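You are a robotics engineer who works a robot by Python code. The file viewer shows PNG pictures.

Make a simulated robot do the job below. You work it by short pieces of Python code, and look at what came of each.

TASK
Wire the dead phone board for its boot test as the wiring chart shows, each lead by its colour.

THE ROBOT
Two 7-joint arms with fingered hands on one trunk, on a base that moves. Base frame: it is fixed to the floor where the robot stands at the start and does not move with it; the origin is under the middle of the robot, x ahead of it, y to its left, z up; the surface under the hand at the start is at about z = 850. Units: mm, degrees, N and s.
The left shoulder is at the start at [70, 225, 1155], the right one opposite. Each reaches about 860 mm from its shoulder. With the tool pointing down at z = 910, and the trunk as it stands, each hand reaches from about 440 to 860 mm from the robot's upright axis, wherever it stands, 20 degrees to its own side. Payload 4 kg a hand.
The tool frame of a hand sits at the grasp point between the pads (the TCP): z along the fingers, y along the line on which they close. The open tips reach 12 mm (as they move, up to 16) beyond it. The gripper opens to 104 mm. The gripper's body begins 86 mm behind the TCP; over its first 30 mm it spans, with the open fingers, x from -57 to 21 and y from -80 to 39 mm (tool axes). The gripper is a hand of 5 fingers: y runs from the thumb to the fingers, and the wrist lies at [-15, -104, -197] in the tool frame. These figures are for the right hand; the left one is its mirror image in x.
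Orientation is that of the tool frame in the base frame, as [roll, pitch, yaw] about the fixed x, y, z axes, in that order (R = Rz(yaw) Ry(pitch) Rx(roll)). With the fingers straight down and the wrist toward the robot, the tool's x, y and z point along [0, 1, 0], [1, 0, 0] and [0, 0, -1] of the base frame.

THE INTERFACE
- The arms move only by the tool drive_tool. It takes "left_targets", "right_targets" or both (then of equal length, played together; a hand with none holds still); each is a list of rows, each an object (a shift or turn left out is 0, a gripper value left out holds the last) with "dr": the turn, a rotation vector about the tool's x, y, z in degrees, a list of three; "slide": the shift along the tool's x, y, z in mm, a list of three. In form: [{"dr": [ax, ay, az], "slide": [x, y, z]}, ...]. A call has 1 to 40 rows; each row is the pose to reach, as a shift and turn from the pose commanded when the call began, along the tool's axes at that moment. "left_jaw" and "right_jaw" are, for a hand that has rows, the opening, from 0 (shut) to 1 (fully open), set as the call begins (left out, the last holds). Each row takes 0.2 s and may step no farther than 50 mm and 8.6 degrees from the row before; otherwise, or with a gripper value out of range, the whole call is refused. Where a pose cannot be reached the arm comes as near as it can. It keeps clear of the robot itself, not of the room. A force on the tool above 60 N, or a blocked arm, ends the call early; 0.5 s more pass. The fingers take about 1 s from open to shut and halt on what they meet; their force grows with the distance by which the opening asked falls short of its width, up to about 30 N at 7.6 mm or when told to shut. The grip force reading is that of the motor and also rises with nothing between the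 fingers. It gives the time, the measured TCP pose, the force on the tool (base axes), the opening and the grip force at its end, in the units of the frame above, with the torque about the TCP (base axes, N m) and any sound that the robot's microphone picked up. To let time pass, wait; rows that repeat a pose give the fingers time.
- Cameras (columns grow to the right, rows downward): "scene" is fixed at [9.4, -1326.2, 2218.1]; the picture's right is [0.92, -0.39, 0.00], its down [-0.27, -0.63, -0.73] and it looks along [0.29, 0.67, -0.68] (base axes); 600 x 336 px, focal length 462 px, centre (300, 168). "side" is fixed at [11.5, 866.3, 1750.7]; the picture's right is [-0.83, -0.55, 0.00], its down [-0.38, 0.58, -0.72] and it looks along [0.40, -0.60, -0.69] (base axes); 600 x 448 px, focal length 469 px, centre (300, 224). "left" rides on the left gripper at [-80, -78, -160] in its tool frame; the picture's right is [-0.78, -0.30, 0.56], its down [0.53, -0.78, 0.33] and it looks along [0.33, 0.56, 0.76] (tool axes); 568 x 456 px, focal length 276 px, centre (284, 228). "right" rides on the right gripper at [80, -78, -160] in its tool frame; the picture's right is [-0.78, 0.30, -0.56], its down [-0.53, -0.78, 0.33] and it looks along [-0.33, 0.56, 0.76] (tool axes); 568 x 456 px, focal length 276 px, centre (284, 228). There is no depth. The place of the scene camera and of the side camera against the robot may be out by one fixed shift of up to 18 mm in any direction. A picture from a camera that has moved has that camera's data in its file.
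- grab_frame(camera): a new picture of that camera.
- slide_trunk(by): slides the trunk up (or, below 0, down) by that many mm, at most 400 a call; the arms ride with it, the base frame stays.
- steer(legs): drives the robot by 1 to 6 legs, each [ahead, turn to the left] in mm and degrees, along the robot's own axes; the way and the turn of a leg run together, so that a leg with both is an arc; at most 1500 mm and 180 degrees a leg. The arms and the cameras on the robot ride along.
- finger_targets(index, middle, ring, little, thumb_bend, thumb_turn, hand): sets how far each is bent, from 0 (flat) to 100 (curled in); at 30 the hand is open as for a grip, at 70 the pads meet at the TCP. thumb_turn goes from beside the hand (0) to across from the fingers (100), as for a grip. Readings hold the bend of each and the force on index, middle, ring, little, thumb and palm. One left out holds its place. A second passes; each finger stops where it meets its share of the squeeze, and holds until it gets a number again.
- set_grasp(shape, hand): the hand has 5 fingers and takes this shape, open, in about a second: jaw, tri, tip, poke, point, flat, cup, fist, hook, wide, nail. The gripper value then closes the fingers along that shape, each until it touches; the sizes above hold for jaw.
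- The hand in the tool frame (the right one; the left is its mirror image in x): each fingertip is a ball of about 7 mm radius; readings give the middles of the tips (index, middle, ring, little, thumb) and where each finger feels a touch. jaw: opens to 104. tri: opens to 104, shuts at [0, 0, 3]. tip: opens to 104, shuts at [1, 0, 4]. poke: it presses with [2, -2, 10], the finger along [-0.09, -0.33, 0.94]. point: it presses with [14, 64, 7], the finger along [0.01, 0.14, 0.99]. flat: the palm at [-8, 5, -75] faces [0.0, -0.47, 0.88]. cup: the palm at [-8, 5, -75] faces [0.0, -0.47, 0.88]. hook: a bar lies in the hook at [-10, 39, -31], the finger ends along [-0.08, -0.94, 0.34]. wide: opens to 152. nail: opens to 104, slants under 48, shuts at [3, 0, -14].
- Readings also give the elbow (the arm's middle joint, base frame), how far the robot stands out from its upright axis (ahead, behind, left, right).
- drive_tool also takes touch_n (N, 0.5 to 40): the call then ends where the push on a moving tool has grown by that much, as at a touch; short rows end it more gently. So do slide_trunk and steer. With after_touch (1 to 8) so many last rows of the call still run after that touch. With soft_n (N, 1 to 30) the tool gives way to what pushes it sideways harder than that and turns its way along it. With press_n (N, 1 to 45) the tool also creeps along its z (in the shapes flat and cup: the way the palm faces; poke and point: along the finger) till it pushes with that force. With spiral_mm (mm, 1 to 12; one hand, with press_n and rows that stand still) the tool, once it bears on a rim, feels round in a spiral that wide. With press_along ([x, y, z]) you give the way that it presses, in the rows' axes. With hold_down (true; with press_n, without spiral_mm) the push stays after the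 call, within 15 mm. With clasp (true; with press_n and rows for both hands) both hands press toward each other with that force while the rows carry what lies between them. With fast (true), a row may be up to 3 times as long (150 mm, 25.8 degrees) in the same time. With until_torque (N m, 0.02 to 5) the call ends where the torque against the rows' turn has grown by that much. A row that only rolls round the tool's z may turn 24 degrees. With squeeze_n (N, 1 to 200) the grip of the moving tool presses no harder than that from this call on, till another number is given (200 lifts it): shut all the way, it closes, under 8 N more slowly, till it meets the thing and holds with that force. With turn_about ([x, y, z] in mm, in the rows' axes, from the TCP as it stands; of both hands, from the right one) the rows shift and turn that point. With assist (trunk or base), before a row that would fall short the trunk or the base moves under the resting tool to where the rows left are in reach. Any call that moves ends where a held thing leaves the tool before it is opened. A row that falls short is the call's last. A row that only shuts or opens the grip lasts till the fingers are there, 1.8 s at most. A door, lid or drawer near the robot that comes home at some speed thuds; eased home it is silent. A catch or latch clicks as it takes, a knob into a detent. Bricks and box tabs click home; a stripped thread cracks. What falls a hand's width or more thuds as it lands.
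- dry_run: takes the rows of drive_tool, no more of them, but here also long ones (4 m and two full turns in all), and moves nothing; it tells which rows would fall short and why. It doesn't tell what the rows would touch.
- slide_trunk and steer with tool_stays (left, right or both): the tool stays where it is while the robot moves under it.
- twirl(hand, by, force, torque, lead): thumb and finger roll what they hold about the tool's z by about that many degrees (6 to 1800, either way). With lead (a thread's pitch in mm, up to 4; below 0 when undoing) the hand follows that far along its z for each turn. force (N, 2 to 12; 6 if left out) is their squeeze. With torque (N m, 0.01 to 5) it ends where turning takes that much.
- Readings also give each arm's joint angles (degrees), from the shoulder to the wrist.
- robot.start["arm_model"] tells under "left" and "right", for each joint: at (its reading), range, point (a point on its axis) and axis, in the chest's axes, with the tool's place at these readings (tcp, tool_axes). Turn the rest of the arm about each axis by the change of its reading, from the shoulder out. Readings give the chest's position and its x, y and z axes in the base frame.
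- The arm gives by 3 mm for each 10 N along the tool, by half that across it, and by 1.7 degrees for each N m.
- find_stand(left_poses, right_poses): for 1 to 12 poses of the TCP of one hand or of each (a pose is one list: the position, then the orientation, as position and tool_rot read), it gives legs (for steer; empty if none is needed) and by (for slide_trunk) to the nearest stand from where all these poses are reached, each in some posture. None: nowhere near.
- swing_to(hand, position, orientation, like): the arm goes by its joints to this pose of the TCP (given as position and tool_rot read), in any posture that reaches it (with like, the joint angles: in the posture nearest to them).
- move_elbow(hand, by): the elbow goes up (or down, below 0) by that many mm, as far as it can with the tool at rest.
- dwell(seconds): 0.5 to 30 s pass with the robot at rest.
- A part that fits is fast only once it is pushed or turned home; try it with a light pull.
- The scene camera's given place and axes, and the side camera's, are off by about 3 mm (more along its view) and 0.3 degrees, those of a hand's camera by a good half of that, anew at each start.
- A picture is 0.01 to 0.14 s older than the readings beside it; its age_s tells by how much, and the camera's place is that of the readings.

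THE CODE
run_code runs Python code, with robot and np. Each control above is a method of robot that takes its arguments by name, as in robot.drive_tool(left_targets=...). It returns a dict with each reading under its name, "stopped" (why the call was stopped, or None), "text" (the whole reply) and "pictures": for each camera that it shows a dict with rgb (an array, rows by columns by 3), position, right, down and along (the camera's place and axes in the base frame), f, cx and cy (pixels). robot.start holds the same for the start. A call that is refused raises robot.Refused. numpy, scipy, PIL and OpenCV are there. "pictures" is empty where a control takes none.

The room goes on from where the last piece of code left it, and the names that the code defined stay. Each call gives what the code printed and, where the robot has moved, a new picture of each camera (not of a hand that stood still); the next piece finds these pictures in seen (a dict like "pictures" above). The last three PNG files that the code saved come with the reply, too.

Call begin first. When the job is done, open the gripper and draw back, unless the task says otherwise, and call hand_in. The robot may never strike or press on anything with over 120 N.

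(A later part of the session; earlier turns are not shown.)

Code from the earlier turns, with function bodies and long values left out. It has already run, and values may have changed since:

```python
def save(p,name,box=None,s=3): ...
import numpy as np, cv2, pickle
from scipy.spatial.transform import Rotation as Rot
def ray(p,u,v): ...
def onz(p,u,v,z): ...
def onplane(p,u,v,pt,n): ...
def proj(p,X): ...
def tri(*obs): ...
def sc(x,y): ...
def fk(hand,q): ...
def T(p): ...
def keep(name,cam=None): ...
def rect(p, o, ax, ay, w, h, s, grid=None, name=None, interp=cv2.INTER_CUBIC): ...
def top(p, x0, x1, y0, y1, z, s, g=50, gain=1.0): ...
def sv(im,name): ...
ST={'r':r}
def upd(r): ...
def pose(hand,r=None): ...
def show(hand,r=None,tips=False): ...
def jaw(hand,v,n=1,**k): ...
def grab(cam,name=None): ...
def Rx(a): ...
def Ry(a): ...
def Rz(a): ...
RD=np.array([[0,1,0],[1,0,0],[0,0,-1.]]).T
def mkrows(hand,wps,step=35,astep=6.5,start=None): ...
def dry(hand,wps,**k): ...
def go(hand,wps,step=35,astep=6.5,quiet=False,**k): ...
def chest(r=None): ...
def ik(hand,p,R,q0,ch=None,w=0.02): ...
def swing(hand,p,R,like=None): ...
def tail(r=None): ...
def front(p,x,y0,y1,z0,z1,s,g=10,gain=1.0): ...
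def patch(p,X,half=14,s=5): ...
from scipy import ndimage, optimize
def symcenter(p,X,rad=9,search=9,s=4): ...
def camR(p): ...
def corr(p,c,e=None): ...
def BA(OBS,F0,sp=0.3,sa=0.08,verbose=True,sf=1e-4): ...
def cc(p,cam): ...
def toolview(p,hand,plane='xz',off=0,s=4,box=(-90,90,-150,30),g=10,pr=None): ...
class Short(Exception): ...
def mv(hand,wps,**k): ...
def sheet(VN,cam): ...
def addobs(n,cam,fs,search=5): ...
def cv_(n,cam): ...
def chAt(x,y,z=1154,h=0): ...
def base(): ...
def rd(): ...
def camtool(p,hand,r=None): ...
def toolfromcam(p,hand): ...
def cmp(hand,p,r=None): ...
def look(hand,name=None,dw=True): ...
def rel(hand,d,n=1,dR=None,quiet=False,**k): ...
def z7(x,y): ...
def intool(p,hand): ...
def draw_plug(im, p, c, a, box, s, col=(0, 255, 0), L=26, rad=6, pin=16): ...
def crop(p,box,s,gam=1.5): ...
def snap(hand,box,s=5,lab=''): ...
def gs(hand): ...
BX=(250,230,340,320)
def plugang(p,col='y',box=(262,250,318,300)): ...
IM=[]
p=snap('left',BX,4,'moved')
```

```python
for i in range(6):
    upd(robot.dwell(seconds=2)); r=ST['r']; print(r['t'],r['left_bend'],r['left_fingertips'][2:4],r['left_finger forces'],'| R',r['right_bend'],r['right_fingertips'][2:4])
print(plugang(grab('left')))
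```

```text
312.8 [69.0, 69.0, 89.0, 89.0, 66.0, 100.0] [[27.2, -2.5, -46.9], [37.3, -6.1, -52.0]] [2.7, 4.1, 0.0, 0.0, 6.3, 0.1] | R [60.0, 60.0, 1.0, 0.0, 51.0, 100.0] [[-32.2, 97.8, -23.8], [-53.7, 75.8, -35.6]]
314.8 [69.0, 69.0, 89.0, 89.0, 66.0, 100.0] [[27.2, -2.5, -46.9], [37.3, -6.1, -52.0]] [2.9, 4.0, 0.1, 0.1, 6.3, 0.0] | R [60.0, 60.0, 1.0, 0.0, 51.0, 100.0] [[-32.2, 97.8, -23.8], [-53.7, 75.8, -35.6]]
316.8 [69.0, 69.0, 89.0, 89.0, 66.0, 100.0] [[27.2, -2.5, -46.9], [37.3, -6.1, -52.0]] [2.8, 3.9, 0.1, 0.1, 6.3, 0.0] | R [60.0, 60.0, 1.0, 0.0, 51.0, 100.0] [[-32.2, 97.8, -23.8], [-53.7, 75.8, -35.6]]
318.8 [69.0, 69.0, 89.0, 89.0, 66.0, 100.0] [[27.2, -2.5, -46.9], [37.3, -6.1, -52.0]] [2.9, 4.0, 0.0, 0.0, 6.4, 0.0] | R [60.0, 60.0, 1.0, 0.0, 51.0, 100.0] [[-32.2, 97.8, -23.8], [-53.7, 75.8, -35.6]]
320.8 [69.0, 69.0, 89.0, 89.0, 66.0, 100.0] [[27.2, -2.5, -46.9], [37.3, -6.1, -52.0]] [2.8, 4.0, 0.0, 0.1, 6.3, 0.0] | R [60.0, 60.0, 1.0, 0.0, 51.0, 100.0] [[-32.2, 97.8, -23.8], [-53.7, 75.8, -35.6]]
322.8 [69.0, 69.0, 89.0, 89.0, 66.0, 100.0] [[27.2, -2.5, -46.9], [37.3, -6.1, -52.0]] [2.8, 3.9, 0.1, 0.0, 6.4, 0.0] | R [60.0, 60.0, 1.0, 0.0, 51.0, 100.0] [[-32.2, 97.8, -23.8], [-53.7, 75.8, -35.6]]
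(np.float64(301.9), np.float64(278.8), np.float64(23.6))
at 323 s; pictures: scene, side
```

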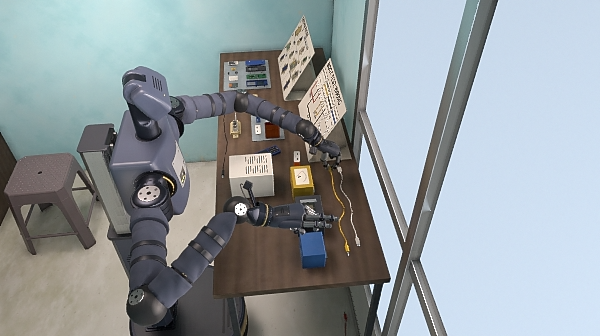

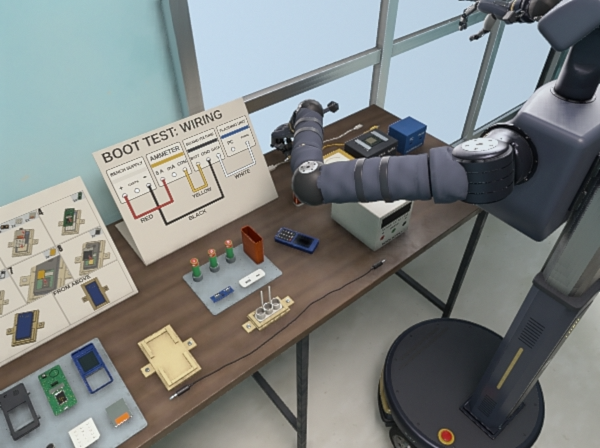

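```python
def flatten(hand,tgt=0,maxn=30):
    for i in range(maxn):
        r=upd(robot.finger_targets(ring=tgt,little=tgt,hand=hand)); b=r[hand+'_bend']
        print(r['t'],b[2:4],r[hand+'_finger forces'],r['stopped'] or '')
        if r['stopped'] or max(b[2:4])<=tgt+2 or r[hand+'_finger forces'][4]<2: break
flatten('left'); gs('left'); print(plugang(grab('left'))); show('left',tips=True)
```

```text
324.1 [84.0, 85.0] [2.8, 4.0, 0.0, 0.1, 6.3, 0.1] 
325.4 [79.0, 81.0] [2.8, 4.0, 0.0, 0.1, 6.4, 0.0] 
326.7 [74.0, 76.0] [2.8, 4.0, 0.0, 0.1, 6.3, 0.0] 
328.0 [67.0, 71.0] [2.9, 3.6, 0.0, 0.0, 6.2, 0.1] 
329.3 [53.0, 63.0] [3.0, 3.7, 0.0, 0.1, 6.0, 0.0] 
330.5 [43.0, 54.0] [2.8, 3.5, 0.0, 0.0, 5.8, 0.1] 
331.7 [34.0, 47.0] [2.7, 3.4, 0.0, 0.0, 5.6, 0.1] 
332.8 [26.0, 39.0] [2.8, 3.4, 0.0, 0.0, 5.7, 0.0] 
333.9 [22.0, 28.0] [2.6, 3.6, 0.0, 0.0, 5.7, 0.1] 
334.8 [19.0, 21.0] [2.7, 3.4, 0.0, 0.0, 5.6, 0.0] 
335.7 [16.0, 17.0] [2.7, 3.5, 0.0, 0.1, 5.7, 0.0] 
336.6 [12.0, 10.0] [2.7, 3.5, 0.0, 0.0, 5.8, 0.2] 
337.5 [12.0, 10.0] [2.7, 3.6, 0.1, 0.0, 5.8, 0.0] 
338.4 [12.0, 10.0] [2.7, 3.4, 0.0, 0.0, 5.8, 0.0] 
339.3 [12.0, 10.0] [2.8, 3.5, 0.0, 0.0, 5.8, 0.0] 
340.2 [12.0, 10.0] [2.7, 3.6, 0.0, 0.1, 5.7, 0.0] 
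341.1 [12.0, 10.0] [2.7, 3.5, 0.0, 0.0, 5.7, 0.0] 
342.0 [12.0, 10.0] [2.7, 3.5, 0.0, 0.0, 5.7, 0.1] 
342.9 [12.0, 10.0] [2.7, 3.5, 0.1, 0.1, 5.8, 0.0] 
343.8 [12.0, 10.0] [2.7, 3.5, 0.0, 0.0, 5.7, 0.0] 
344.7 [12.0, 10.0] [2.7, 3.6, 0.1, 0.0, 5.7, 0.0] 
345.6 [12.0, 10.0] [2.7, 3.5, 0.1, 0.1, 5.8, 0.0] 
346.5 [12.0, 10.0] [2.8, 3.5, 0.0, 0.1, 5.7, 0.2] 
347.4 [12.0, 10.0] [2.7, 3.5, 0.0, 0.0, 5.7, 0.0] 
348.3 [12.0, 10.0] [2.7, 3.6, 0.0, 0.0, 5.6, 0.0] 
349.2 [12.0, 10.0] [2.7, 3.5, 0.1, 0.1, 5.7, 0.0] 
350.1 [12.0, 10.0] [2.6, 3.4, 0.0, 0.0, 5.7, 0.0] 
351.0 [12.0, 10.0] [2.7, 3.5, 0.1, 0.1, 5.8, 0.1] 
351.9 [12.0, 10.0] [2.7, 3.5, 0.0, 0.0, 5.6, 0.0] 
352.8 [12.0, 10.0] [2.7, 3.4, 0.1, 0.0, 5.7, 0.0] 
t 352.8 gap 8.1 grip 6.1 ff [2.7, 3.4, 0.1, 0.0, 5.7, 0.0] tips [-8.2, 7.6, 3.9] [7.5, 7.9, 5.2] [-1.1, -12.9, 2.7] touch [[-9.0, 3.1, 5.9], [8.7, 3.1, 5.8], None, None, [-0.2, -8.7, 5.7]] None
(np.float64(300.9), np.float64(279.2), np.float64(24.0))
left t 352.8 pos [682.96 116.15 914.9 ] x [0.002, 1.0, -0.005] z [0.002, -0.005, -1.0] F [-0.78  0.49 -0.8 ] gap 8.1 grip 6.1 stop None
   q [68.8, 37.8, -75.8, 81.8, 46.4, -61.7, 49.3] elbow [ 330.93  323.97 1127.7 ]
   tips [[-8.2, 7.6, 3.9], [7.5, 7.9, 5.2], [32.1, 84.8, -16.3], [51.4, 70.6, -31.8], [-1.1, -12.9, 2.7]] bend [69.0, 68.0, 12.0, 10.0, 66.0, 100.0] ff [2.7, 3.4, 0.1, 0.0, 5.7, 0.0]
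at 353 s; pictures: scene, side
```

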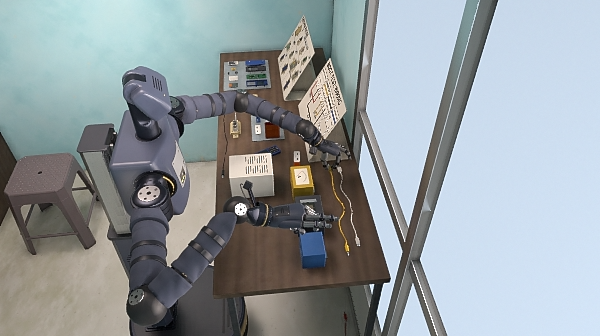

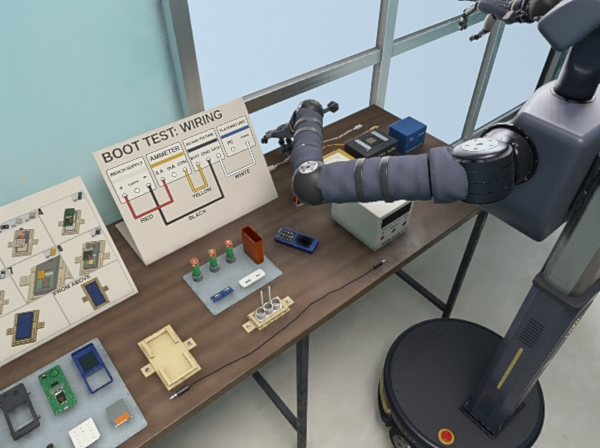

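```python
mv('left',[([682,129,872],RD)],step=15,quiet=True)
rel('left',[0,0,-12],10,touch_n=1.5,quiet=True); show('left')
upd(robot.finger_targets(index=55,middle=55,thumb_bend=55,hand='left')); show('left',tips=True)
upd(robot.finger_targets(index=55,middle=55,thumb_bend=55,hand='left')); show('left',tips=True)
```

```text
left t 356.2 pos [681.12 127.41 863.8 ] x [-0.002, 1.0, 0.002] z [0.002, 0.002, -1.0] F [0.61 0.4  1.2 ] gap 8.1 grip 6.1 stop stopped in row 9 (left hand): the force on the tool changed by as much as was asked; the commanded pose now lies on the row's line, as far along as the tool got
   q [65.0, 37.3, -78.0, 77.8, 43.6, -55.6, 50.0] elbow [ 327.09  321.83 1109.8 ]
left t 357.4 pos [681.53 128.8  863.1 ] x [-0.002, 1.0, 0.002] z [0.002, 0.002, -1.0] F [-0.11 -0.66  0.1 ] gap 26.8 grip 0.1 stop None
   q [65.0, 37.4, -78.0, 77.8, 43.7, -55.5, 49.9] elbow [ 328.05  322.44 1108.1 ]
   tips [[-6.4, 14.7, 4.0], [8.9, 13.8, 5.1], [32.1, 84.8, -16.3], [51.4, 70.6, -31.8], [1.8, -26.4, 3.0]] bend [64.0, 64.0, 12.0, 10.0, 50.0, 100.0] ff [0.0, 0.0, 0.1, 0.1, 0.0, 0.0]
left t 358.7 pos [681.56 128.7  863.2 ] x [-0.002, 1.0, 0.002] z [0.002, 0.002, -1.0] F [0.2  0.38 0.1 ] gap 35.5 grip 0.0 stop None
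   q [65.0, 37.4, -78.0, 77.8, 43.7, -55.5, 49.9] elbow [ 328.05  322.44 1108.1 ]
   tips [[-5.7, 22.9, 4.2], [11.1, 22.0, 4.9], [32.1, 84.8, -16.3], [51.4, 70.6, -31.8], [1.8, -26.4, 3.0]] bend [58.0, 58.0, 12.0, 10.0, 50.0, 100.0] ff [0.0, 0.1, 0.0, 0.1, 0.1, 0.0]
at 359 s; pictures: scene, left, side
```

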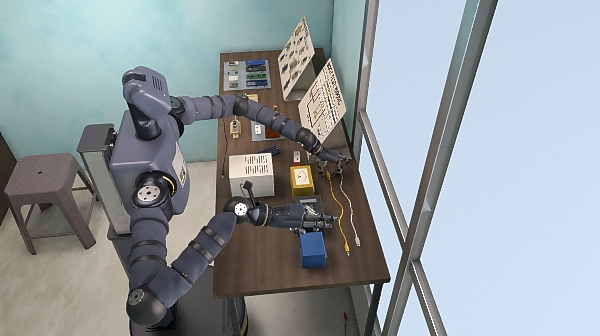

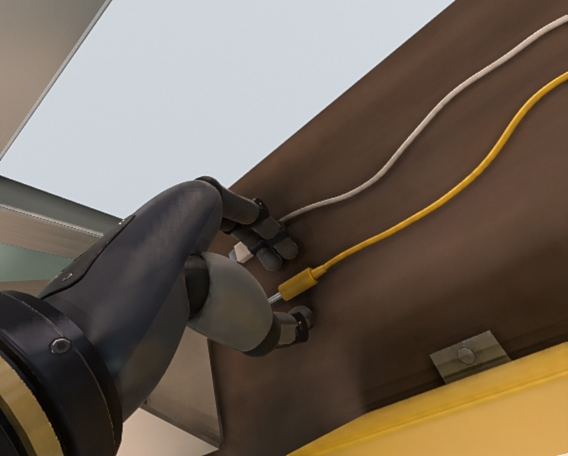

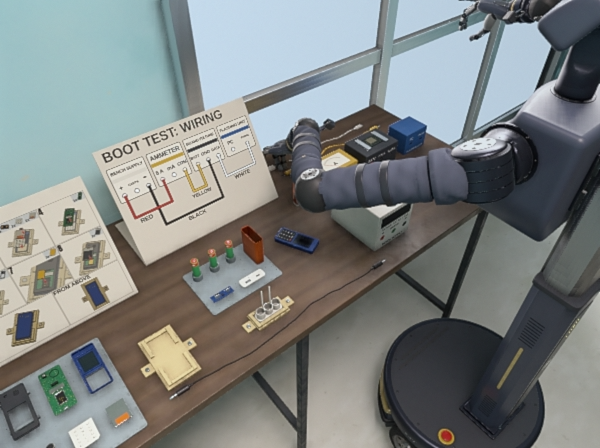

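```python
ZT=852.6
def colmask(a,col):
    a=a.astype(float);R_,G,B=a[...,0],a[...,1],a[...,2]
    if col=='y': return (R_>1.55*B)&(G>1.35*B)&(R_>50)&(G>0.62*R_)
    if col=='r': return (R_>1.75*G)&(R_>45)
    if col=='k': return (a.max(-1)<0.62*np.median(a[...,0]))
    if col=='w': return (a.min(-1)>np.median(a[...,0])*1.25+10)
def findplug(p,guess,hint,col,z=None,half=32,s=6,minw=4.3):
    z=ZT+6 if z is None else z
    x0,x1,y0,y1=guess[0]-half,guess[0]+half,guess[1]-half,guess[1]+half
    im=top(p,x0,x1,y0,y1,z,s,0); m=colmask(cv2.GaussianBlur(im,(0,0),1.5),col).astype(np.uint8)
    m=ndimage.binary_fill_holes(cv2.morphologyEx(m,cv2.MORPH_CLOSE,np.ones((7,7),np.uint8))).astype(np.uint8)
    k=int(minw*s)*2+1; mo=cv2.morphologyEx(m,cv2.MORPH_OPEN,cv2.getStructuringElement(cv2.MORPH_ELLIPSE,(k,k)))
    lab,n=ndimage.label(mo); vis=np.clip(255*(im/255.)**(1/1.4),0,255).astype(np.uint8)
    if n==0: return None,None,vis
    b=1+np.argmax(ndimage.sum(mo,lab,range(1,n+1))); jj,ii=np.nonzero(lab==b)
    pts=np.c_[x1-jj/s,y1-ii/s]; c=pts.mean(0); w,v=np.linalg.eigh(np.cov(pts.T)); a=v[:,1]
    for it in range(3):
        t=(pts-c)@a; nn=np.array([-a[1],a[0]]); u=(pts-c)@nn
        ts=np.arange(-7,7.1,1.0); mids=[(u[abs(t-t0)<0.5].max()+u[abs(t-t0)<0.5].min())/2 for t0 in ts if (abs(t-t0)<0.5).any()]
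        if len(mids)<len(ts): break
        k1,k0=np.polyfit(ts,mids,1); c=c+nn*k0+a*(t.max()+t.min())/2; a=a+nn*k1; a/=np.linalg.norm(a)
    if a@np.array(hint[:2])<0: a=-a
    t=(pts-c)@a; nn=np.array([-a[1],a[0]]); u=(pts-c)@nn
    def px(X): return (int((y1-X[1])*s),int((x1-X[0])*s))
    cv2.polylines(vis,[np.array([px(c+a*i+nn*j) for i,j in [(-13,-6),(13,-6),(13,6),(-13,6)]])],True,(0,255,0),1); cv2.line(vis,px(c),px(c+29*a),(0,255,0),1)
    print('plug',c,'dir',round(np.degrees(np.arctan2(a[1],a[0])),1),'len',round(np.ptp(t),1),'w',round(np.ptp(u),1))
    return c,a,vis
def Rgrip(hand,a,opt):
    # a: plug direction in the plane; opt A: toward index side, B: toward little-finger side
    sg=(1 if hand=='right' else -1)*(1 if opt=='A' else -1)
    x=sg*np.array([a[0],a[1],0.]); x/=np.linalg.norm(x); z=np.array([0,0,-1.]); return np.array([x,np.cross(z,x),z]).T
rel('left',[0,10,45],3,quiet=True)
upd(robot.set_grasp(shape='tri',hand='left')); jaw('left',0.27)
upd(robot.set_grasp(shape='tri',hand='right')); jaw('right',0.27)
mv('right',[([660,-300,1050],Ry(-10)@RD),([675,-280,910],RD)])
pl=look('left','y3'); pr=look('right','y4')
cL,aL,v1=findplug(pl,[682,129],[0,1],'y'); cR,aR,v2=findplug(pr,[684,-258],[0,-1],'y')
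sv(np.hstack([v1,v2]),'a.png'); sv(top(pr,650,780,-310,-190,ZT+4,7,10,1.3),'b.png')
```

```text
right t 368.6 pos [ 675.95 -279.01  911.4 ] x [-0.0, 1.0, 0.003] z [0.005, 0.003, -1.0] F [-1.    0.84 -0.7 ] gap 28.1 grip 0.1 stop None
   q [71.7, 38.0, -81.6, 83.5, 46.9, -60.6, 54.0] elbow [ 338.67 -498.54 1140.8 ]
   err [0.95 0.99 1.4 ] [ 0.2 -0.3 -0. ]
plug [680.31 122.44] dir 89.4 len 43.5 w 16.6
plug [ 685.82 -252.04] dir -89.0 len 42.4 w 17.0
at 370 s; pictures: scene, right, left, side, a.png, b.png
```

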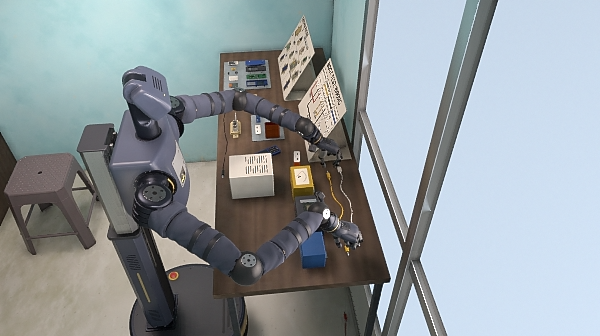

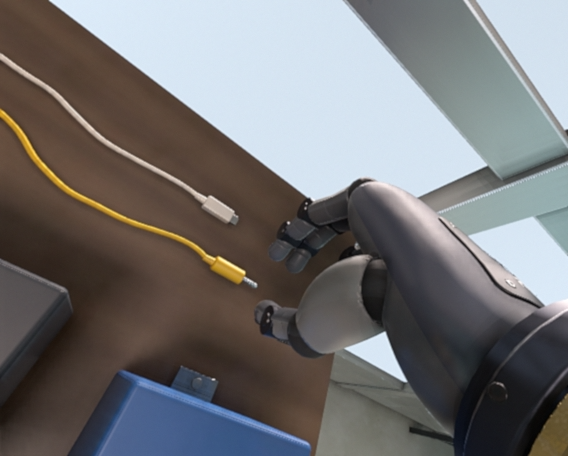

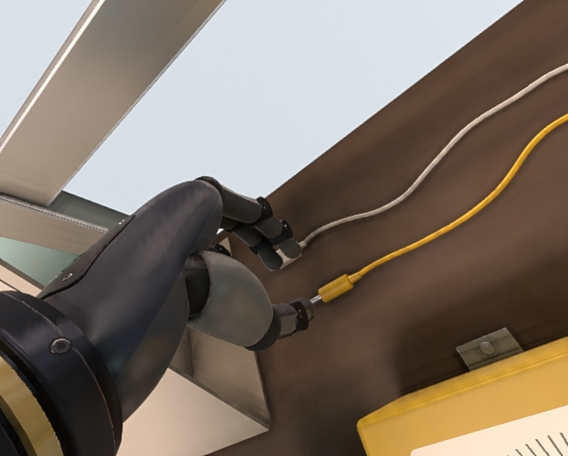

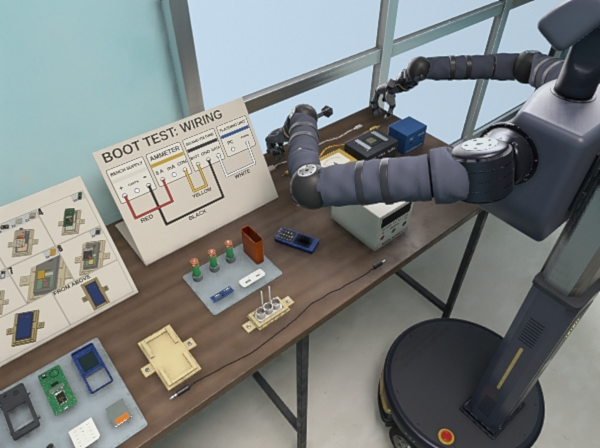

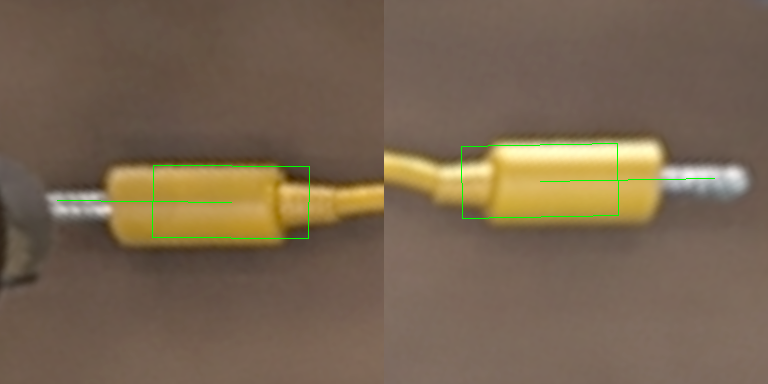

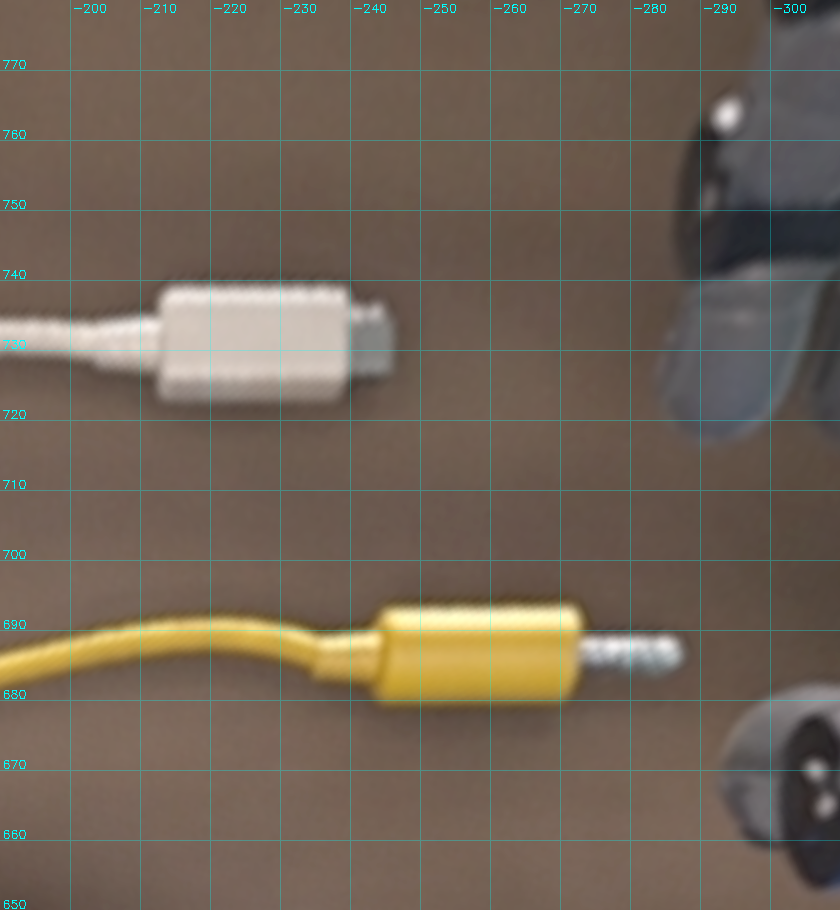

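```python
def colscore(a,col):
    a=a.astype(float);R_,G,B=a[...,0],a[...,1],a[...,2]
    return {'y':(R_+G)/2-B+0.3*G,'r':R_-G,'k':-(R_+G+B)/3,'w':(G+B)/2}[col]
def colmask(a,col):
    s=colscore(a,col); bg=np.median(s); hi=np.percentile(s,96.5)
    return s>bg+0.5*(hi-bg)
cL,aL,v1=findplug(pl,[682,129],[0,1],'y'); cR,aR,v2=findplug(pr,[684,-258],[0,-1],'y')
sv(np.hstack([v1,v2]),'a.png')
```

```text
plug [680.01 127.  ] dir 90.1 len 31.3 w 12.5
plug [ 685.8  -256.18] dir -89.2 len 31.4 w 12.9
at 370 s; pictures: a.png
```

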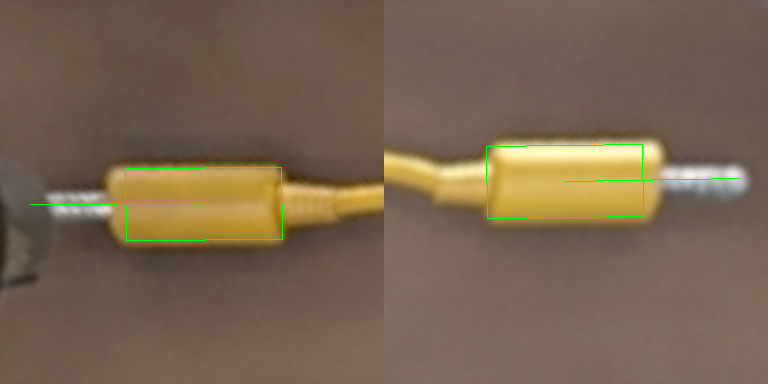

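```python
_fp=findplug
def findplug(p,guess,hint,col,z=None,half=32,s=6,minw=4.3,L=26,W=12):
    z=ZT+6 if z is None else z
    x0,x1,y0,y1=guess[0]-half,guess[0]+half,guess[1]-half,guess[1]+half
    im=top(p,x0,x1,y0,y1,z,s,0); m=colmask(cv2.GaussianBlur(im,(0,0),1.5),col).astype(np.uint8)
    m=ndimage.binary_fill_holes(cv2.morphologyEx(m,cv2.MORPH_CLOSE,np.ones((7,7),np.uint8))).astype(np.uint8)
    k=int(minw*s)*2+1; mo=cv2.morphologyEx(m,cv2.MORPH_OPEN,cv2.getStructuringElement(cv2.MORPH_ELLIPSE,(k,k)))
    lab,n=ndimage.label(mo); vis=np.clip(255*(im/255.)**(1/1.4),0,255).astype(np.uint8)
    if n==0: print('no plug'); return None,None,vis
    b=1+np.argmax(ndimage.sum(mo,lab,range(1,n+1))); mm=(ndimage.binary_dilation(lab==b,iterations=12))&(m>0)
    jj,ii=np.nonzero(lab==b); pts=np.c_[x1-jj/s,y1-ii/s]; c=pts.mean(0); w,v=np.linalg.eigh(np.cov(pts.T)); a=v[:,1]
    jj,ii=np.nonzero(mm); pts=np.c_[x1-jj/s,y1-ii/s]
    for it in range(4):
        t=(pts-c)@a; nn=np.array([-a[1],a[0]]); u=(pts-c)@nn
        tt=np.arange(-22,22,0.25); wd=np.array([(abs(t-t0)<0.25).sum()/s/s/0.5 for t0 in tt]); ok=tt[wd>0.72*np.median(wd[abs(tt)<6])]
        tc=(ok.max()+ok.min())/2; ln=np.ptp(ok)
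        ts=tc+np.arange(-9,9.1,1.0); ts=np.array([t0 for t0 in ts if (abs(t-t0)<0.5).any()])
        mids=[(u[abs(t-t0)<0.5].max()+u[abs(t-t0)<0.5].min())/2 for t0 in ts]
        k1,k0=np.polyfit(ts-tc,mids,1); c=c+nn*k0+a*tc; a=a+nn*k1; a/=np.linalg.norm(a)
    if a@np.array(hint[:2])<0: a=-a
    nn=np.array([-a[1],a[0]])
    def px(X): return (int((y1-X[1])*s),int((x1-X[0])*s))
    cv2.polylines(vis,[np.array([px(c+a*i+nn*j) for i,j in [(-L/2,-W/2),(L/2,-W/2),(L/2,W/2),(-L/2,W/2)]])],True,(0,255,0),1); cv2.line(vis,px(c),px(c+29*a),(0,255,0),1)
    print('plug',c,'dir',round(np.degrees(np.arctan2(a[1],a[0])),1),'len',round(ln,1),'w',round(np.median(wd[abs(tt)<6]),1))
    return c,a,vis
cL,aL,v1=findplug(pl,[682,129],[0,1],'y'); cR,aR,v2=findplug(pr,[684,-258],[0,-1],'y')
BXS={'left':(250,230,340,320),'right':(228,230,318,320)}
def relto(hand,p,target,R=None,n=None,**k):
    # move from the fused pose of picture p to target
    P0,R0=p['tool']; d=np.array(target,float)-P0
    dR=None if R is None else np.degrees(Rot.from_matrix(R@R0.T).as_rotvec())
    n=n or max(1,int(np.ceil(np.linalg.norm(d)/20)),0 if dR is None else int(np.ceil(np.linalg.norm(dR)/5)))
    return rel(hand,d,n,dR=dR,quiet=True,**k)
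def descend(hand,p,c,a,opt,off=2,zt=None):
    zt=ZT if zt is None else zt
    g=c-off*a; R=Rgrip(hand,a,opt)
    relto(hand,p,[g[0],g[1],zt+34],R)
    rel(hand,[0,0,-17],2,quiet=True)
    r=rel(hand,[0,0,-12],9,touch_n=2.0,quiet=True); print('target',g,'at',pose(hand)[0]); gs(hand)
    return r
def close(hand,sq=7,press=3):
    r=jaw(hand,0,n=8,squeeze_n=sq,press_n=press); gs(hand); return r
descend('left',pl,cL,aL,'B',1); descend('right',pr,cR,aR,'B',2)
IM=[v1[:360,:360],v2[:360,:360]]
snap('left',BXS['left'],4); snap('right',BXS['right'],4); sv(np.hstack(IM),'a.png')
```

```text
plug [680.01 128.12] dir 90.1 len 27.8 w 12.5
plug [ 685.81 -257.35] dir -89.2 len 28.0 w 12.6
target [680.01 127.12] at [679.93 126.2  862.9 ]
t 373.2 gap 29.3 grip 0.0 ff [0.0, 0.1, 0.0, 0.0, 0.0, 0.1] tips [-8.7, 21.2, 3.6] [8.4, 21.6, 4.4] [0.1, -22.5, 2.9] touch None stopped in row 8 (left hand): the force on the tool changed by as much as was asked; the commanded pose now lies on the row's line, as far along as the tool got
target [ 685.78 -255.35] at [ 685.3  -255.57  862.3 ]
t 376.7 gap 29.0 grip 0.1 ff [0.0, 0.0, 0.0, 0.1, 0.6, 0.0] tips [7.6, 20.7, 4.0] [-8.6, 21.5, 2.7] [-0.6, -21.6, 2.1] touch [None, None, None, None, [4.8, -24.9, 12.8]] stopped in row 7 (right hand): the force on the tool changed by as much as was asked; the commanded pose now lies on the row's line, as far along as the tool got
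at 377 s; pictures: scene, right, left, side, a.png
```

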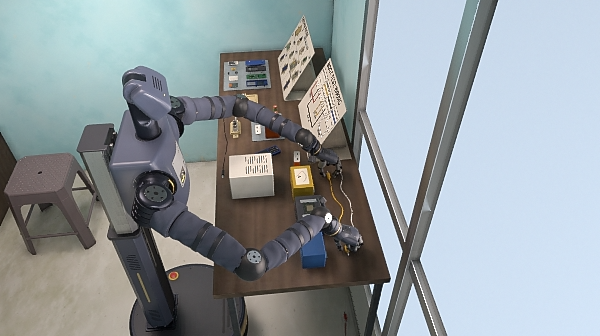

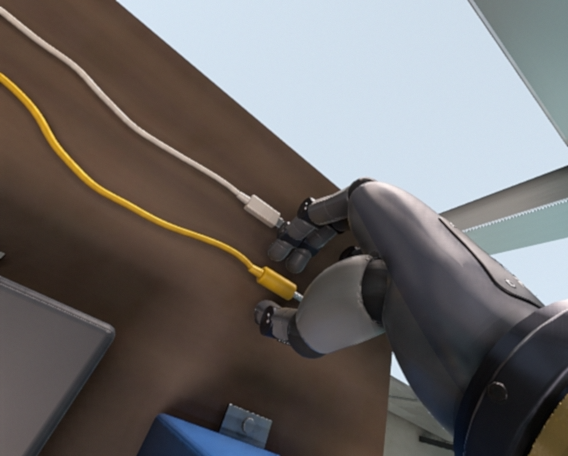

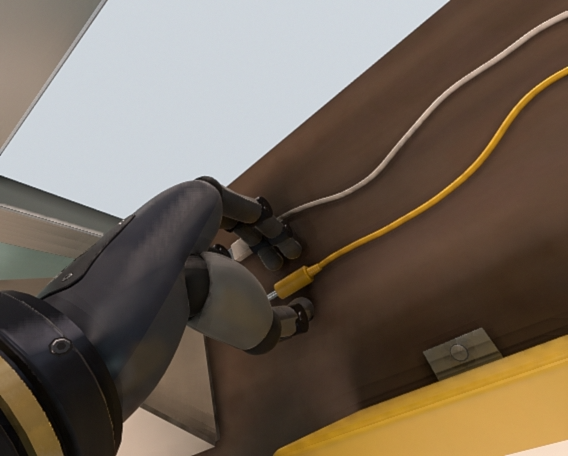

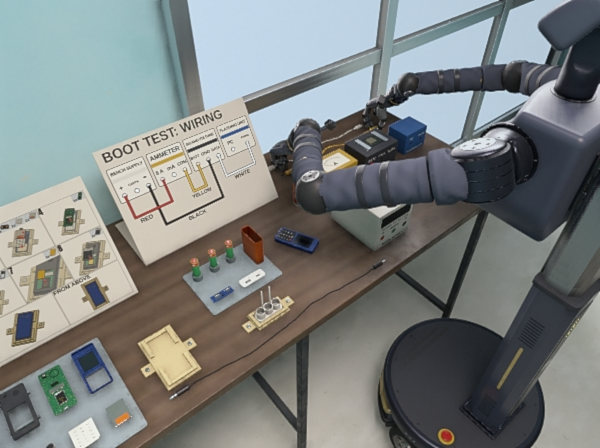

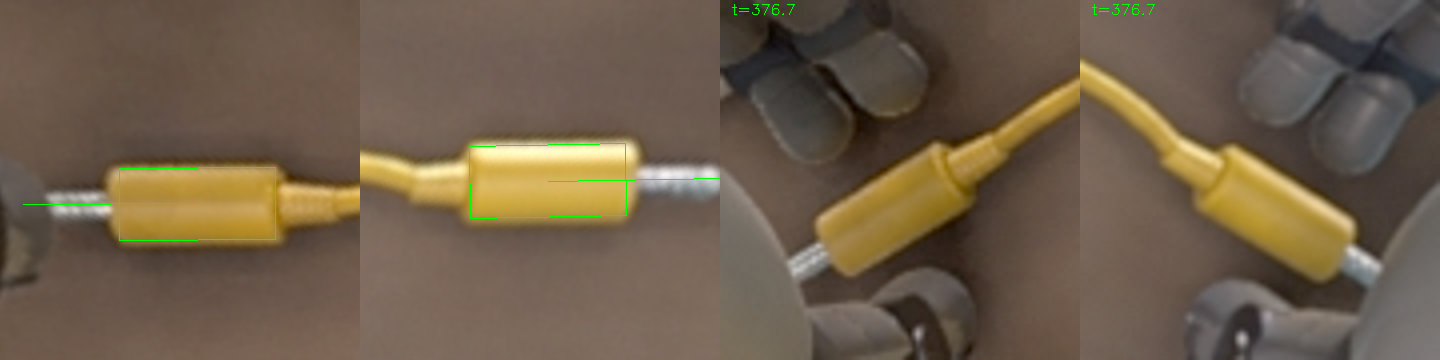

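```python
IM=[]
close('left'); close('right')
def mv2(segs,step=20,astep=5,**k):
    # segs: list of ((pl,Rl),(pr,Rr))
    rows={'left':[],'right':[]}; st={h:pose(h) for h in rows}; cur=dict(st)
    for seg in segs:
        n=1; seg=[(np.array(p,float),cur[h][1] if R is None else R) for h,(p,R) in zip(('left','right'),seg)]
        for h,(p,R) in zip(('left','right'),seg):
            n=max(n,int(np.ceil(np.linalg.norm(p-cur[h][0])/step)),int(np.ceil(np.degrees(Rot.from_matrix(cur[h][1].T@R).magnitude())/astep)))
        for h,(p,R) in zip(('left','right'),seg):
            pa,Ra=cur[h]; rv=Rot.from_matrix(Ra.T@R).as_rotvec(); p0,R0=st[h]
            for i in range(1,n+1):
                pi=pa+(p-pa)*i/n; Ri=Ra@Rot.from_rotvec(rv*i/n).as_matrix()
                rows[h].append({'slide':(R0.T@(pi-p0)).tolist(),'dr':np.degrees(Rot.from_matrix(R0.T@Ri).as_rotvec()).tolist()})
            cur[h]=(p,R)
    d=robot.dry_run(left_targets=rows['left'],right_targets=rows['right'])
    if not d['text'].startswith('every row'): raise Short(d['text'])
    r=upd(robot.drive_tool(left_targets=rows['left'],right_targets=rows['right'],**k)); show('left'); show('right'); return r
mv2([(([680,122,893],None),([685,-252,893],None))],step=8)
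gs('left'); gs('right'); snap('left',BXS['left'],4); snap('right',BXS['right'],4); sv(np.hstack(IM),'a.png')
```

```text
t 380.3 gap 7.9 grip 7.1 ff [3.1, 3.3, 0.0, 0.0, 7.2, 0.0] tips [-9.6, 8.4, 4.2] [8.2, 8.0, 2.7] [0.2, -14.8, 3.1] touch [[-8.4, 3.2, 4.1], [8.3, 2.8, 4.5], None, None, [-0.2, -8.9, 5.1]] None
t 383.3 gap 7.7 grip 6.2 ff [3.0, 3.4, 0.0, 0.0, 7.4, 0.1] tips [7.9, 8.9, 3.8] [-8.9, 7.5, 4.3] [-0.3, -12.9, 3.0] touch [[8.4, 3.8, 4.6], [-9.3, 2.6, 5.9], None, None, [0.2, -8.5, 4.9]] None
left t 384.5 pos [679.78 120.29 891.9 ] x [-0.003, 1.0, -0.0] z [0.002, 0.0, -1.0] F [-0.14  0.79  0.1 ] gap 7.2 grip 6.7 stop None
   q [65.9, 37.8, -75.3, 80.8, 44.1, -59.8, 49.4] elbow [ 327.    326.51 1116.2 ]
right t 384.5 pos [ 685.14 -252.37  893.3 ] x [-0.016, 1.0, -0.005] z [0.0, -0.005, -1.0] F [-0.39 -0.44  1.1 ] gap 7.6 grip 7.2 stop None
   q [69.9, 32.9, -81.0, 78.6, 44.7, -59.9, 53.6] elbow [ 352.47 -472.88 1121.4 ]
t 384.5 gap 7.2 grip 6.7 ff [2.8, 2.8, 0.0, 0.1, 5.6, 0.1] tips [-9.0, 8.5, 3.7] [7.5, 8.3, 2.9] [-0.5, -13.0, 2.9] touch [[-8.4, 3.8, 5.3], [7.5, 3.1, 5.6], None, None, [-2.1, -7.9, 5.2]] None
t 384.5 gap 7.6 grip 7.2 ff [3.1, 2.7, 0.0, 0.1, 5.9, 0.0] tips [7.9, 8.9, 3.8] [-8.9, 7.5, 4.3] [-0.3, -12.9, 3.0] touch [[9.0, 3.9, 5.0], [-9.2, 2.9, 5.3], None, None, [-0.2, -7.4, 4.7]] None
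at 385 s; pictures: scene, right, left, side, a.png
```

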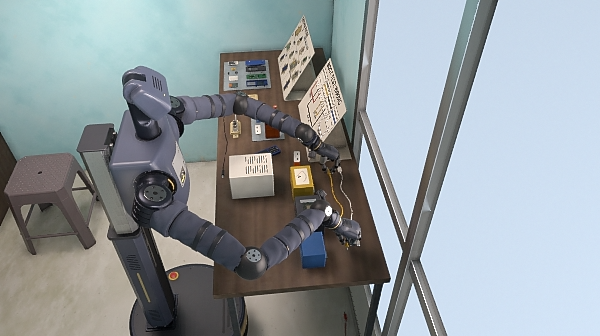

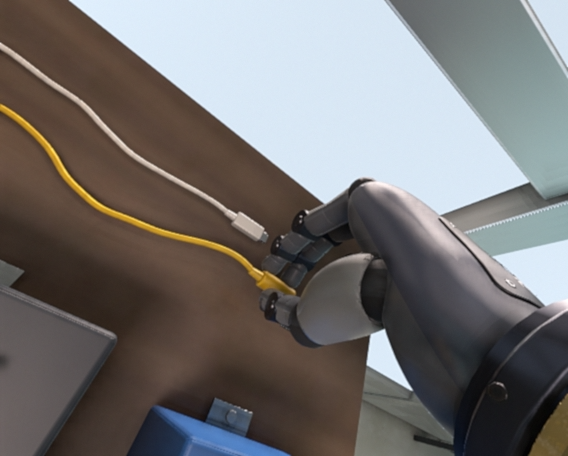

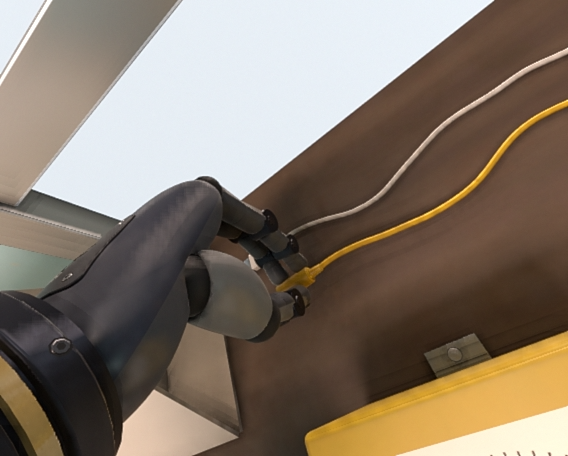

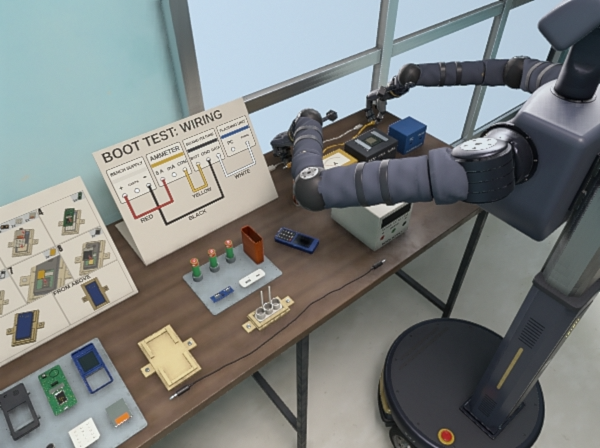

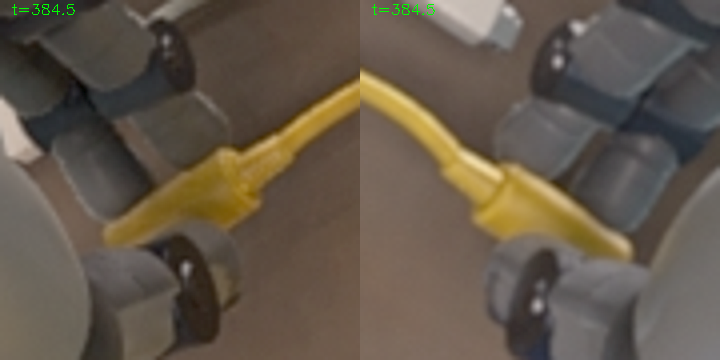

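```python
mv2([(([680,100,1070],None),([684,-250,1070],None)),(([600,10,1080],None),([600,-325,1080],None))],step=22)
gs('left'); gs('right')
upd(robot.steer(legs=[[-130,0]])); print(base()); gs('left'); gs('right')
```

```text
left t 388.5 pos [ 598.57   12.15 1080.6 ] x [-0.003, 1.0, 0.002] z [0.002, 0.002, -1.0] F [-0.29 -0.09  0.2 ] gap 8.0 grip 7.0 stop None
   q [82.1, 31.9, -70.8, 101.9, 52.3, -90.4, 63.3] elbow [ 367.97  295.49 1192.5 ]
right t 388.5 pos [ 601.35 -326.34 1076.9 ] x [-0.016, 1.0, -0.003] z [-0.002, -0.004, -1.0] F [-0.57 -0.18 -0.7 ] gap 6.8 grip 7.1 stop None
   q [82.1, 53.0, -70.8, 105.1, 60.5, -79.5, 49.6] elbow [ 291.58 -566.94 1202.2 ]
t 388.5 gap 8.0 grip 7.0 ff [3.1, 2.5, 0.0, 0.0, 5.3, 0.0] tips [-8.7, 8.0, 3.5] [9.7, 7.8, 4.6] [-0.4, -13.2, 2.5] touch [[-8.9, 2.8, 5.2], [9.4, 1.7, 4.6], None, None, [0.7, -8.0, 4.6]] None
t 388.5 gap 6.8 grip 7.1 ff [2.8, 3.5, 0.0, 0.0, 6.6, 0.0] tips [7.9, 8.9, 3.8] [-8.9, 7.5, 4.3] [-0.3, -12.9, 3.0] touch [[8.6, 4.4, 5.4], [-9.0, 2.6, 4.7], None, None, [-0.2, -8.2, 5.1]] None
[-119.26  -88.57    0.1 ]
t 390.4 gap 8.0 grip 7.2 ff [3.0, 2.5, 0.0, 0.1, 5.3, 0.1] tips [-8.7, 8.0, 3.5] [9.7, 7.8, 4.6] [-0.4, -13.2, 2.5] touch [[-8.4, 3.7, 5.1], [9.3, 3.0, 4.9], None, None, [-0.2, -8.8, 4.1]] None
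t 390.4 gap 6.8 grip 7.2 ff [2.9, 3.5, 0.0, 0.1, 6.5, 0.1] tips [7.9, 8.9, 3.8] [-8.9, 7.5, 4.3] [-0.3, -12.9, 3.0] touch [[9.4, 3.8, 6.0], [-8.8, 3.2, 5.1], None, None, [0.4, -8.4, 5.3]] None
at 390 s; pictures: scene, right, left, side
```

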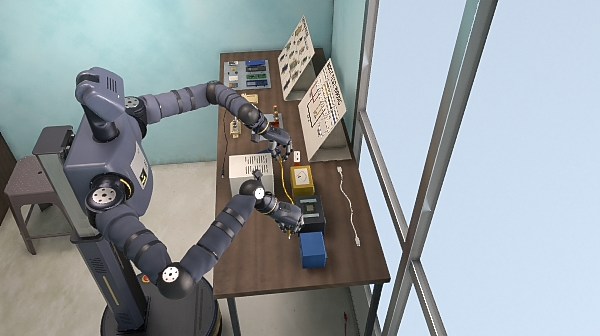

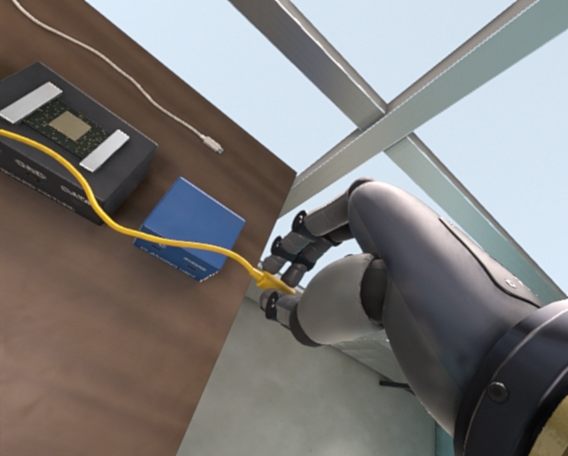

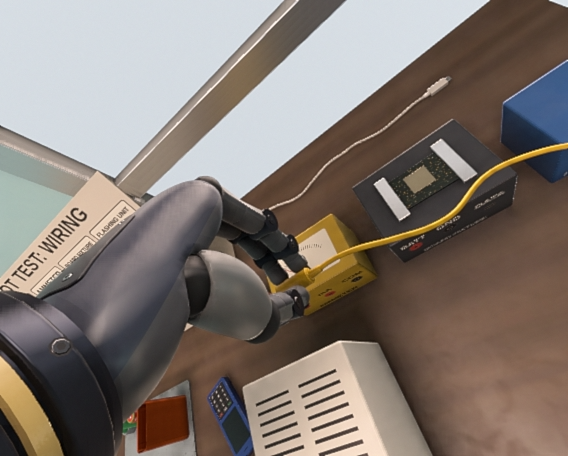

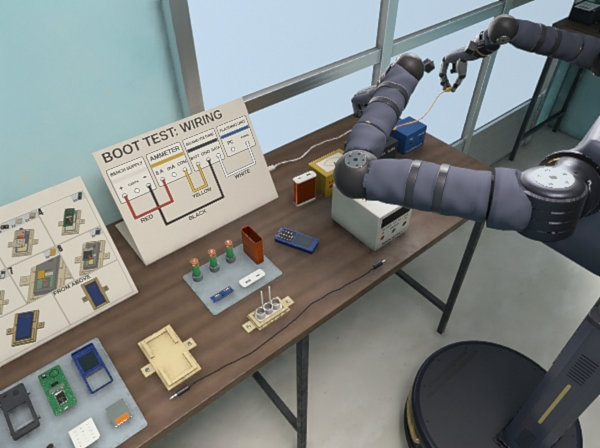

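```python
RBL=Rz(-90)@RD; RBR=Rz(90)@RD
mv2([(([420,-50,1030],Rz(-35)@RD),([420,-330,1030],Rz(35)@RD)),(([405,-80,960],RBL),([405,-260,960],RBR)),(([405,-80,875],RBL),([405,-260,875],RBR))],step=20,astep=5)
gs('left'); gs('right')
```

```text
left t 395.8 pos [404.4  -80.38 876.8 ] x [1.0, -0.003, -0.002] z [-0.002, 0.0, -1.0] F [-0.75  0.71  0.  ] gap 5.7 grip 7.0 stop None
   q [62.5, 26.0, -75.4, 83.2, 89.6, -59.6, -42.8] elbow [ 223.11  267.97 1090.9 ]
right t 395.8 pos [ 401.5  -258.71  874.7 ] x [-1.0, 0.002, -0.002] z [0.002, 0.005, -1.0] F [-0.18  0.26  1.  ] gap 6.3 grip 7.1 stop None
   q [59.6, 46.5, -72.0, 86.6, 102.1, -63.0, -61.5] elbow [ 161.91 -537.99 1111.7 ]
t 395.8 gap 5.7 grip 7.0 ff [2.4, 2.9, 0.0, 0.0, 5.3, 0.0] tips [-8.8, 8.9, 3.8] [9.7, 7.8, 4.6] [-1.2, -14.1, 3.4] touch [[-8.5, 2.3, 5.8], [8.0, 1.5, 5.2], None, None, [0.3, -8.0, 5.1]] None
t 395.8 gap 6.3 grip 7.1 ff [3.3, 3.0, 0.1, 0.2, 6.5, 0.0] tips [7.9, 8.9, 3.8] [-8.9, 7.5, 4.3] [-0.3, -12.9, 3.0] touch [[9.0, 4.9, 4.9], [-9.0, 2.6, 5.5], None, None, [0.2, -7.2, 5.5]] None
at 396 s; pictures: scene, right, left, side
```

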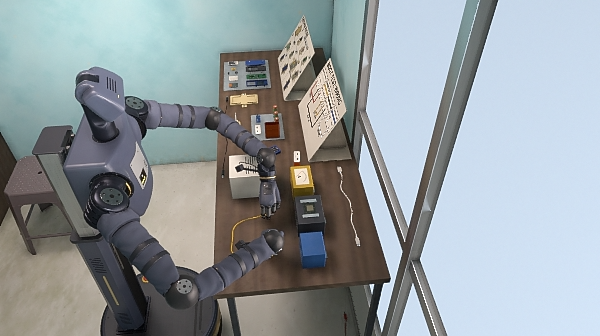

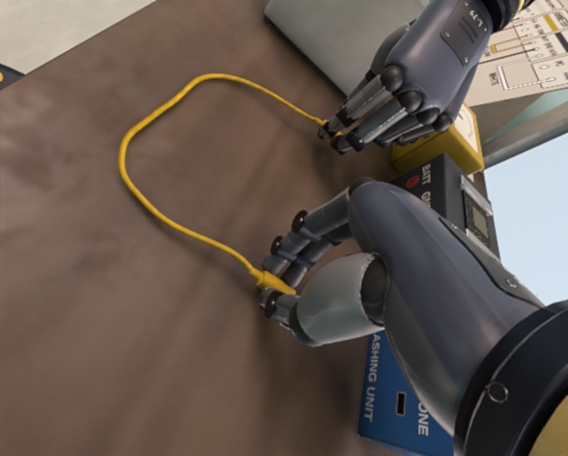

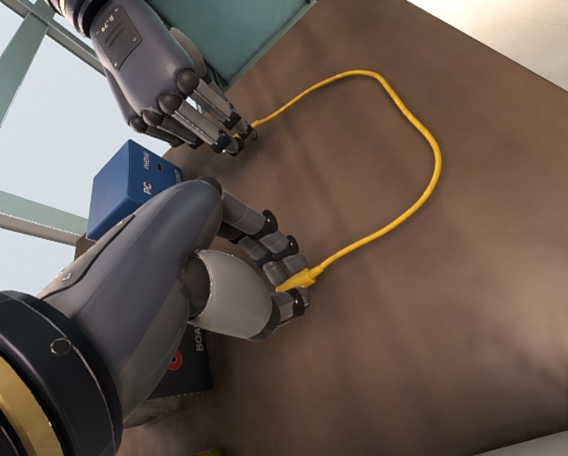

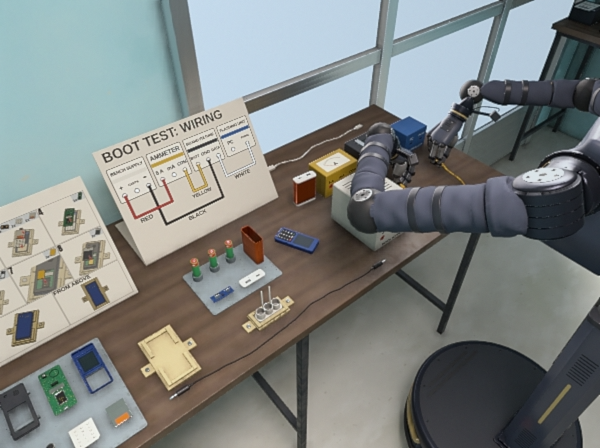

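```python
look('right','u_r'); look('left','u_l',dw=False)
def setdown(hand,zt=None):
    zt=ZT if zt is None else zt
    d=pose(hand)[0][2]-(zt+17)
    if d>3: rel(hand,[0,0,-d],int(np.ceil(d/15)),quiet=True)
    rel(hand,[0,0,-12],9,touch_n=1.5,quiet=True); print('down at',pose(hand)[0]); jaw(hand,0.27); gs(hand)
setdown('left'); setdown('right')
mv2([(([405,-80,960],RBL),([405,-260,960],RBR))],step=25)
mv('left',[([420,0,1080],Rz(-60)@RD),([430,150,1120],Rz(-30)@RD)])
mv('right',[([425,-110,915],RBR)])
pr=look('right','y5'); cR,aR,v2=findplug(pr,[405,-80],[1,0],'y'); sv(v2,'a.png')
```

```text
down at [403.82 -82.23 863.6 ]
t 400.1 gap 25.8 grip 0.1 ff [0.0, 0.0, 0.1, 0.0, 0.1, 0.0] tips [-9.2, 21.1, 3.6] [9.2, 21.3, 4.5] [0.1, -22.7, 3.2] touch None None
down at [ 402.05 -257.8   863.5 ]
t 404.2 gap 28.2 grip 0.1 ff [0.0, 0.0, 0.0, 0.1, 0.1, 0.0] tips [9.0, 21.8, 3.9] [-9.4, 21.1, 3.9] [0.6, -22.2, 3.5] touch None None
left t 405.6 pos [403.3  -78.52 960.7 ] x [1.0, -0.003, 0.0] z [0.0, 0.0, -1.0] F [0.08 0.76 0.1 ] gap 25.8 grip 0.1 stop None
   q [68.8, 27.5, -71.2, 88.7, 91.9, -67.0, -36.3] elbow [ 235.    271.15 1123.7 ]
right t 405.6 pos [ 407.01 -259.92  957.5 ] x [-1.0, 0.002, -0.002] z [0.002, 0.003, -1.0] F [ 0.18 -0.26  0.1 ] gap 28.2 grip 0.0 stop None
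   q [66.1, 48.3, -67.7, 91.1, 103.9, -70.8, -54.7] elbow [ 167.34 -544.68 1139.7 ]
left t 408.2 pos [ 430.34  150.06 1118.3 ] x [0.495, 0.869, 0.0] z [0.003, -0.002, -1.0] F [ 0.52  0.69 -0.6 ] gap 25.8 grip 0.0 stop None
   q [82.6, 59.7, -64.0, 106.9, 81.7, -74.1, 16.5] elbow [ 130.11  411.51 1210.  ]
   err [ 0.34  0.06 -1.7 ] [-0.1  -0.17  0.3 ]
right t 409.8 pos [ 422.39 -109.55  916.  ] x [-1.0, 0.0, 0.003] z [-0.003, 0.002, -1.0] F [-0.02  0.41  0.  ] gap 28.2 grip 0.1 stop None
   q [67.6, 27.3, -75.3, 82.0, 94.6, -62.6, -43.7] elbow [ 230.93 -446.84 1113.1 ]
   err [-2.61  0.45  1.  ] [ 0.1  0.2 -0. ]
plug [403.93 -78.13] dir 2.7 len 27.2 w 11.8
at 410 s; pictures: scene, right, left, side, a.png
```

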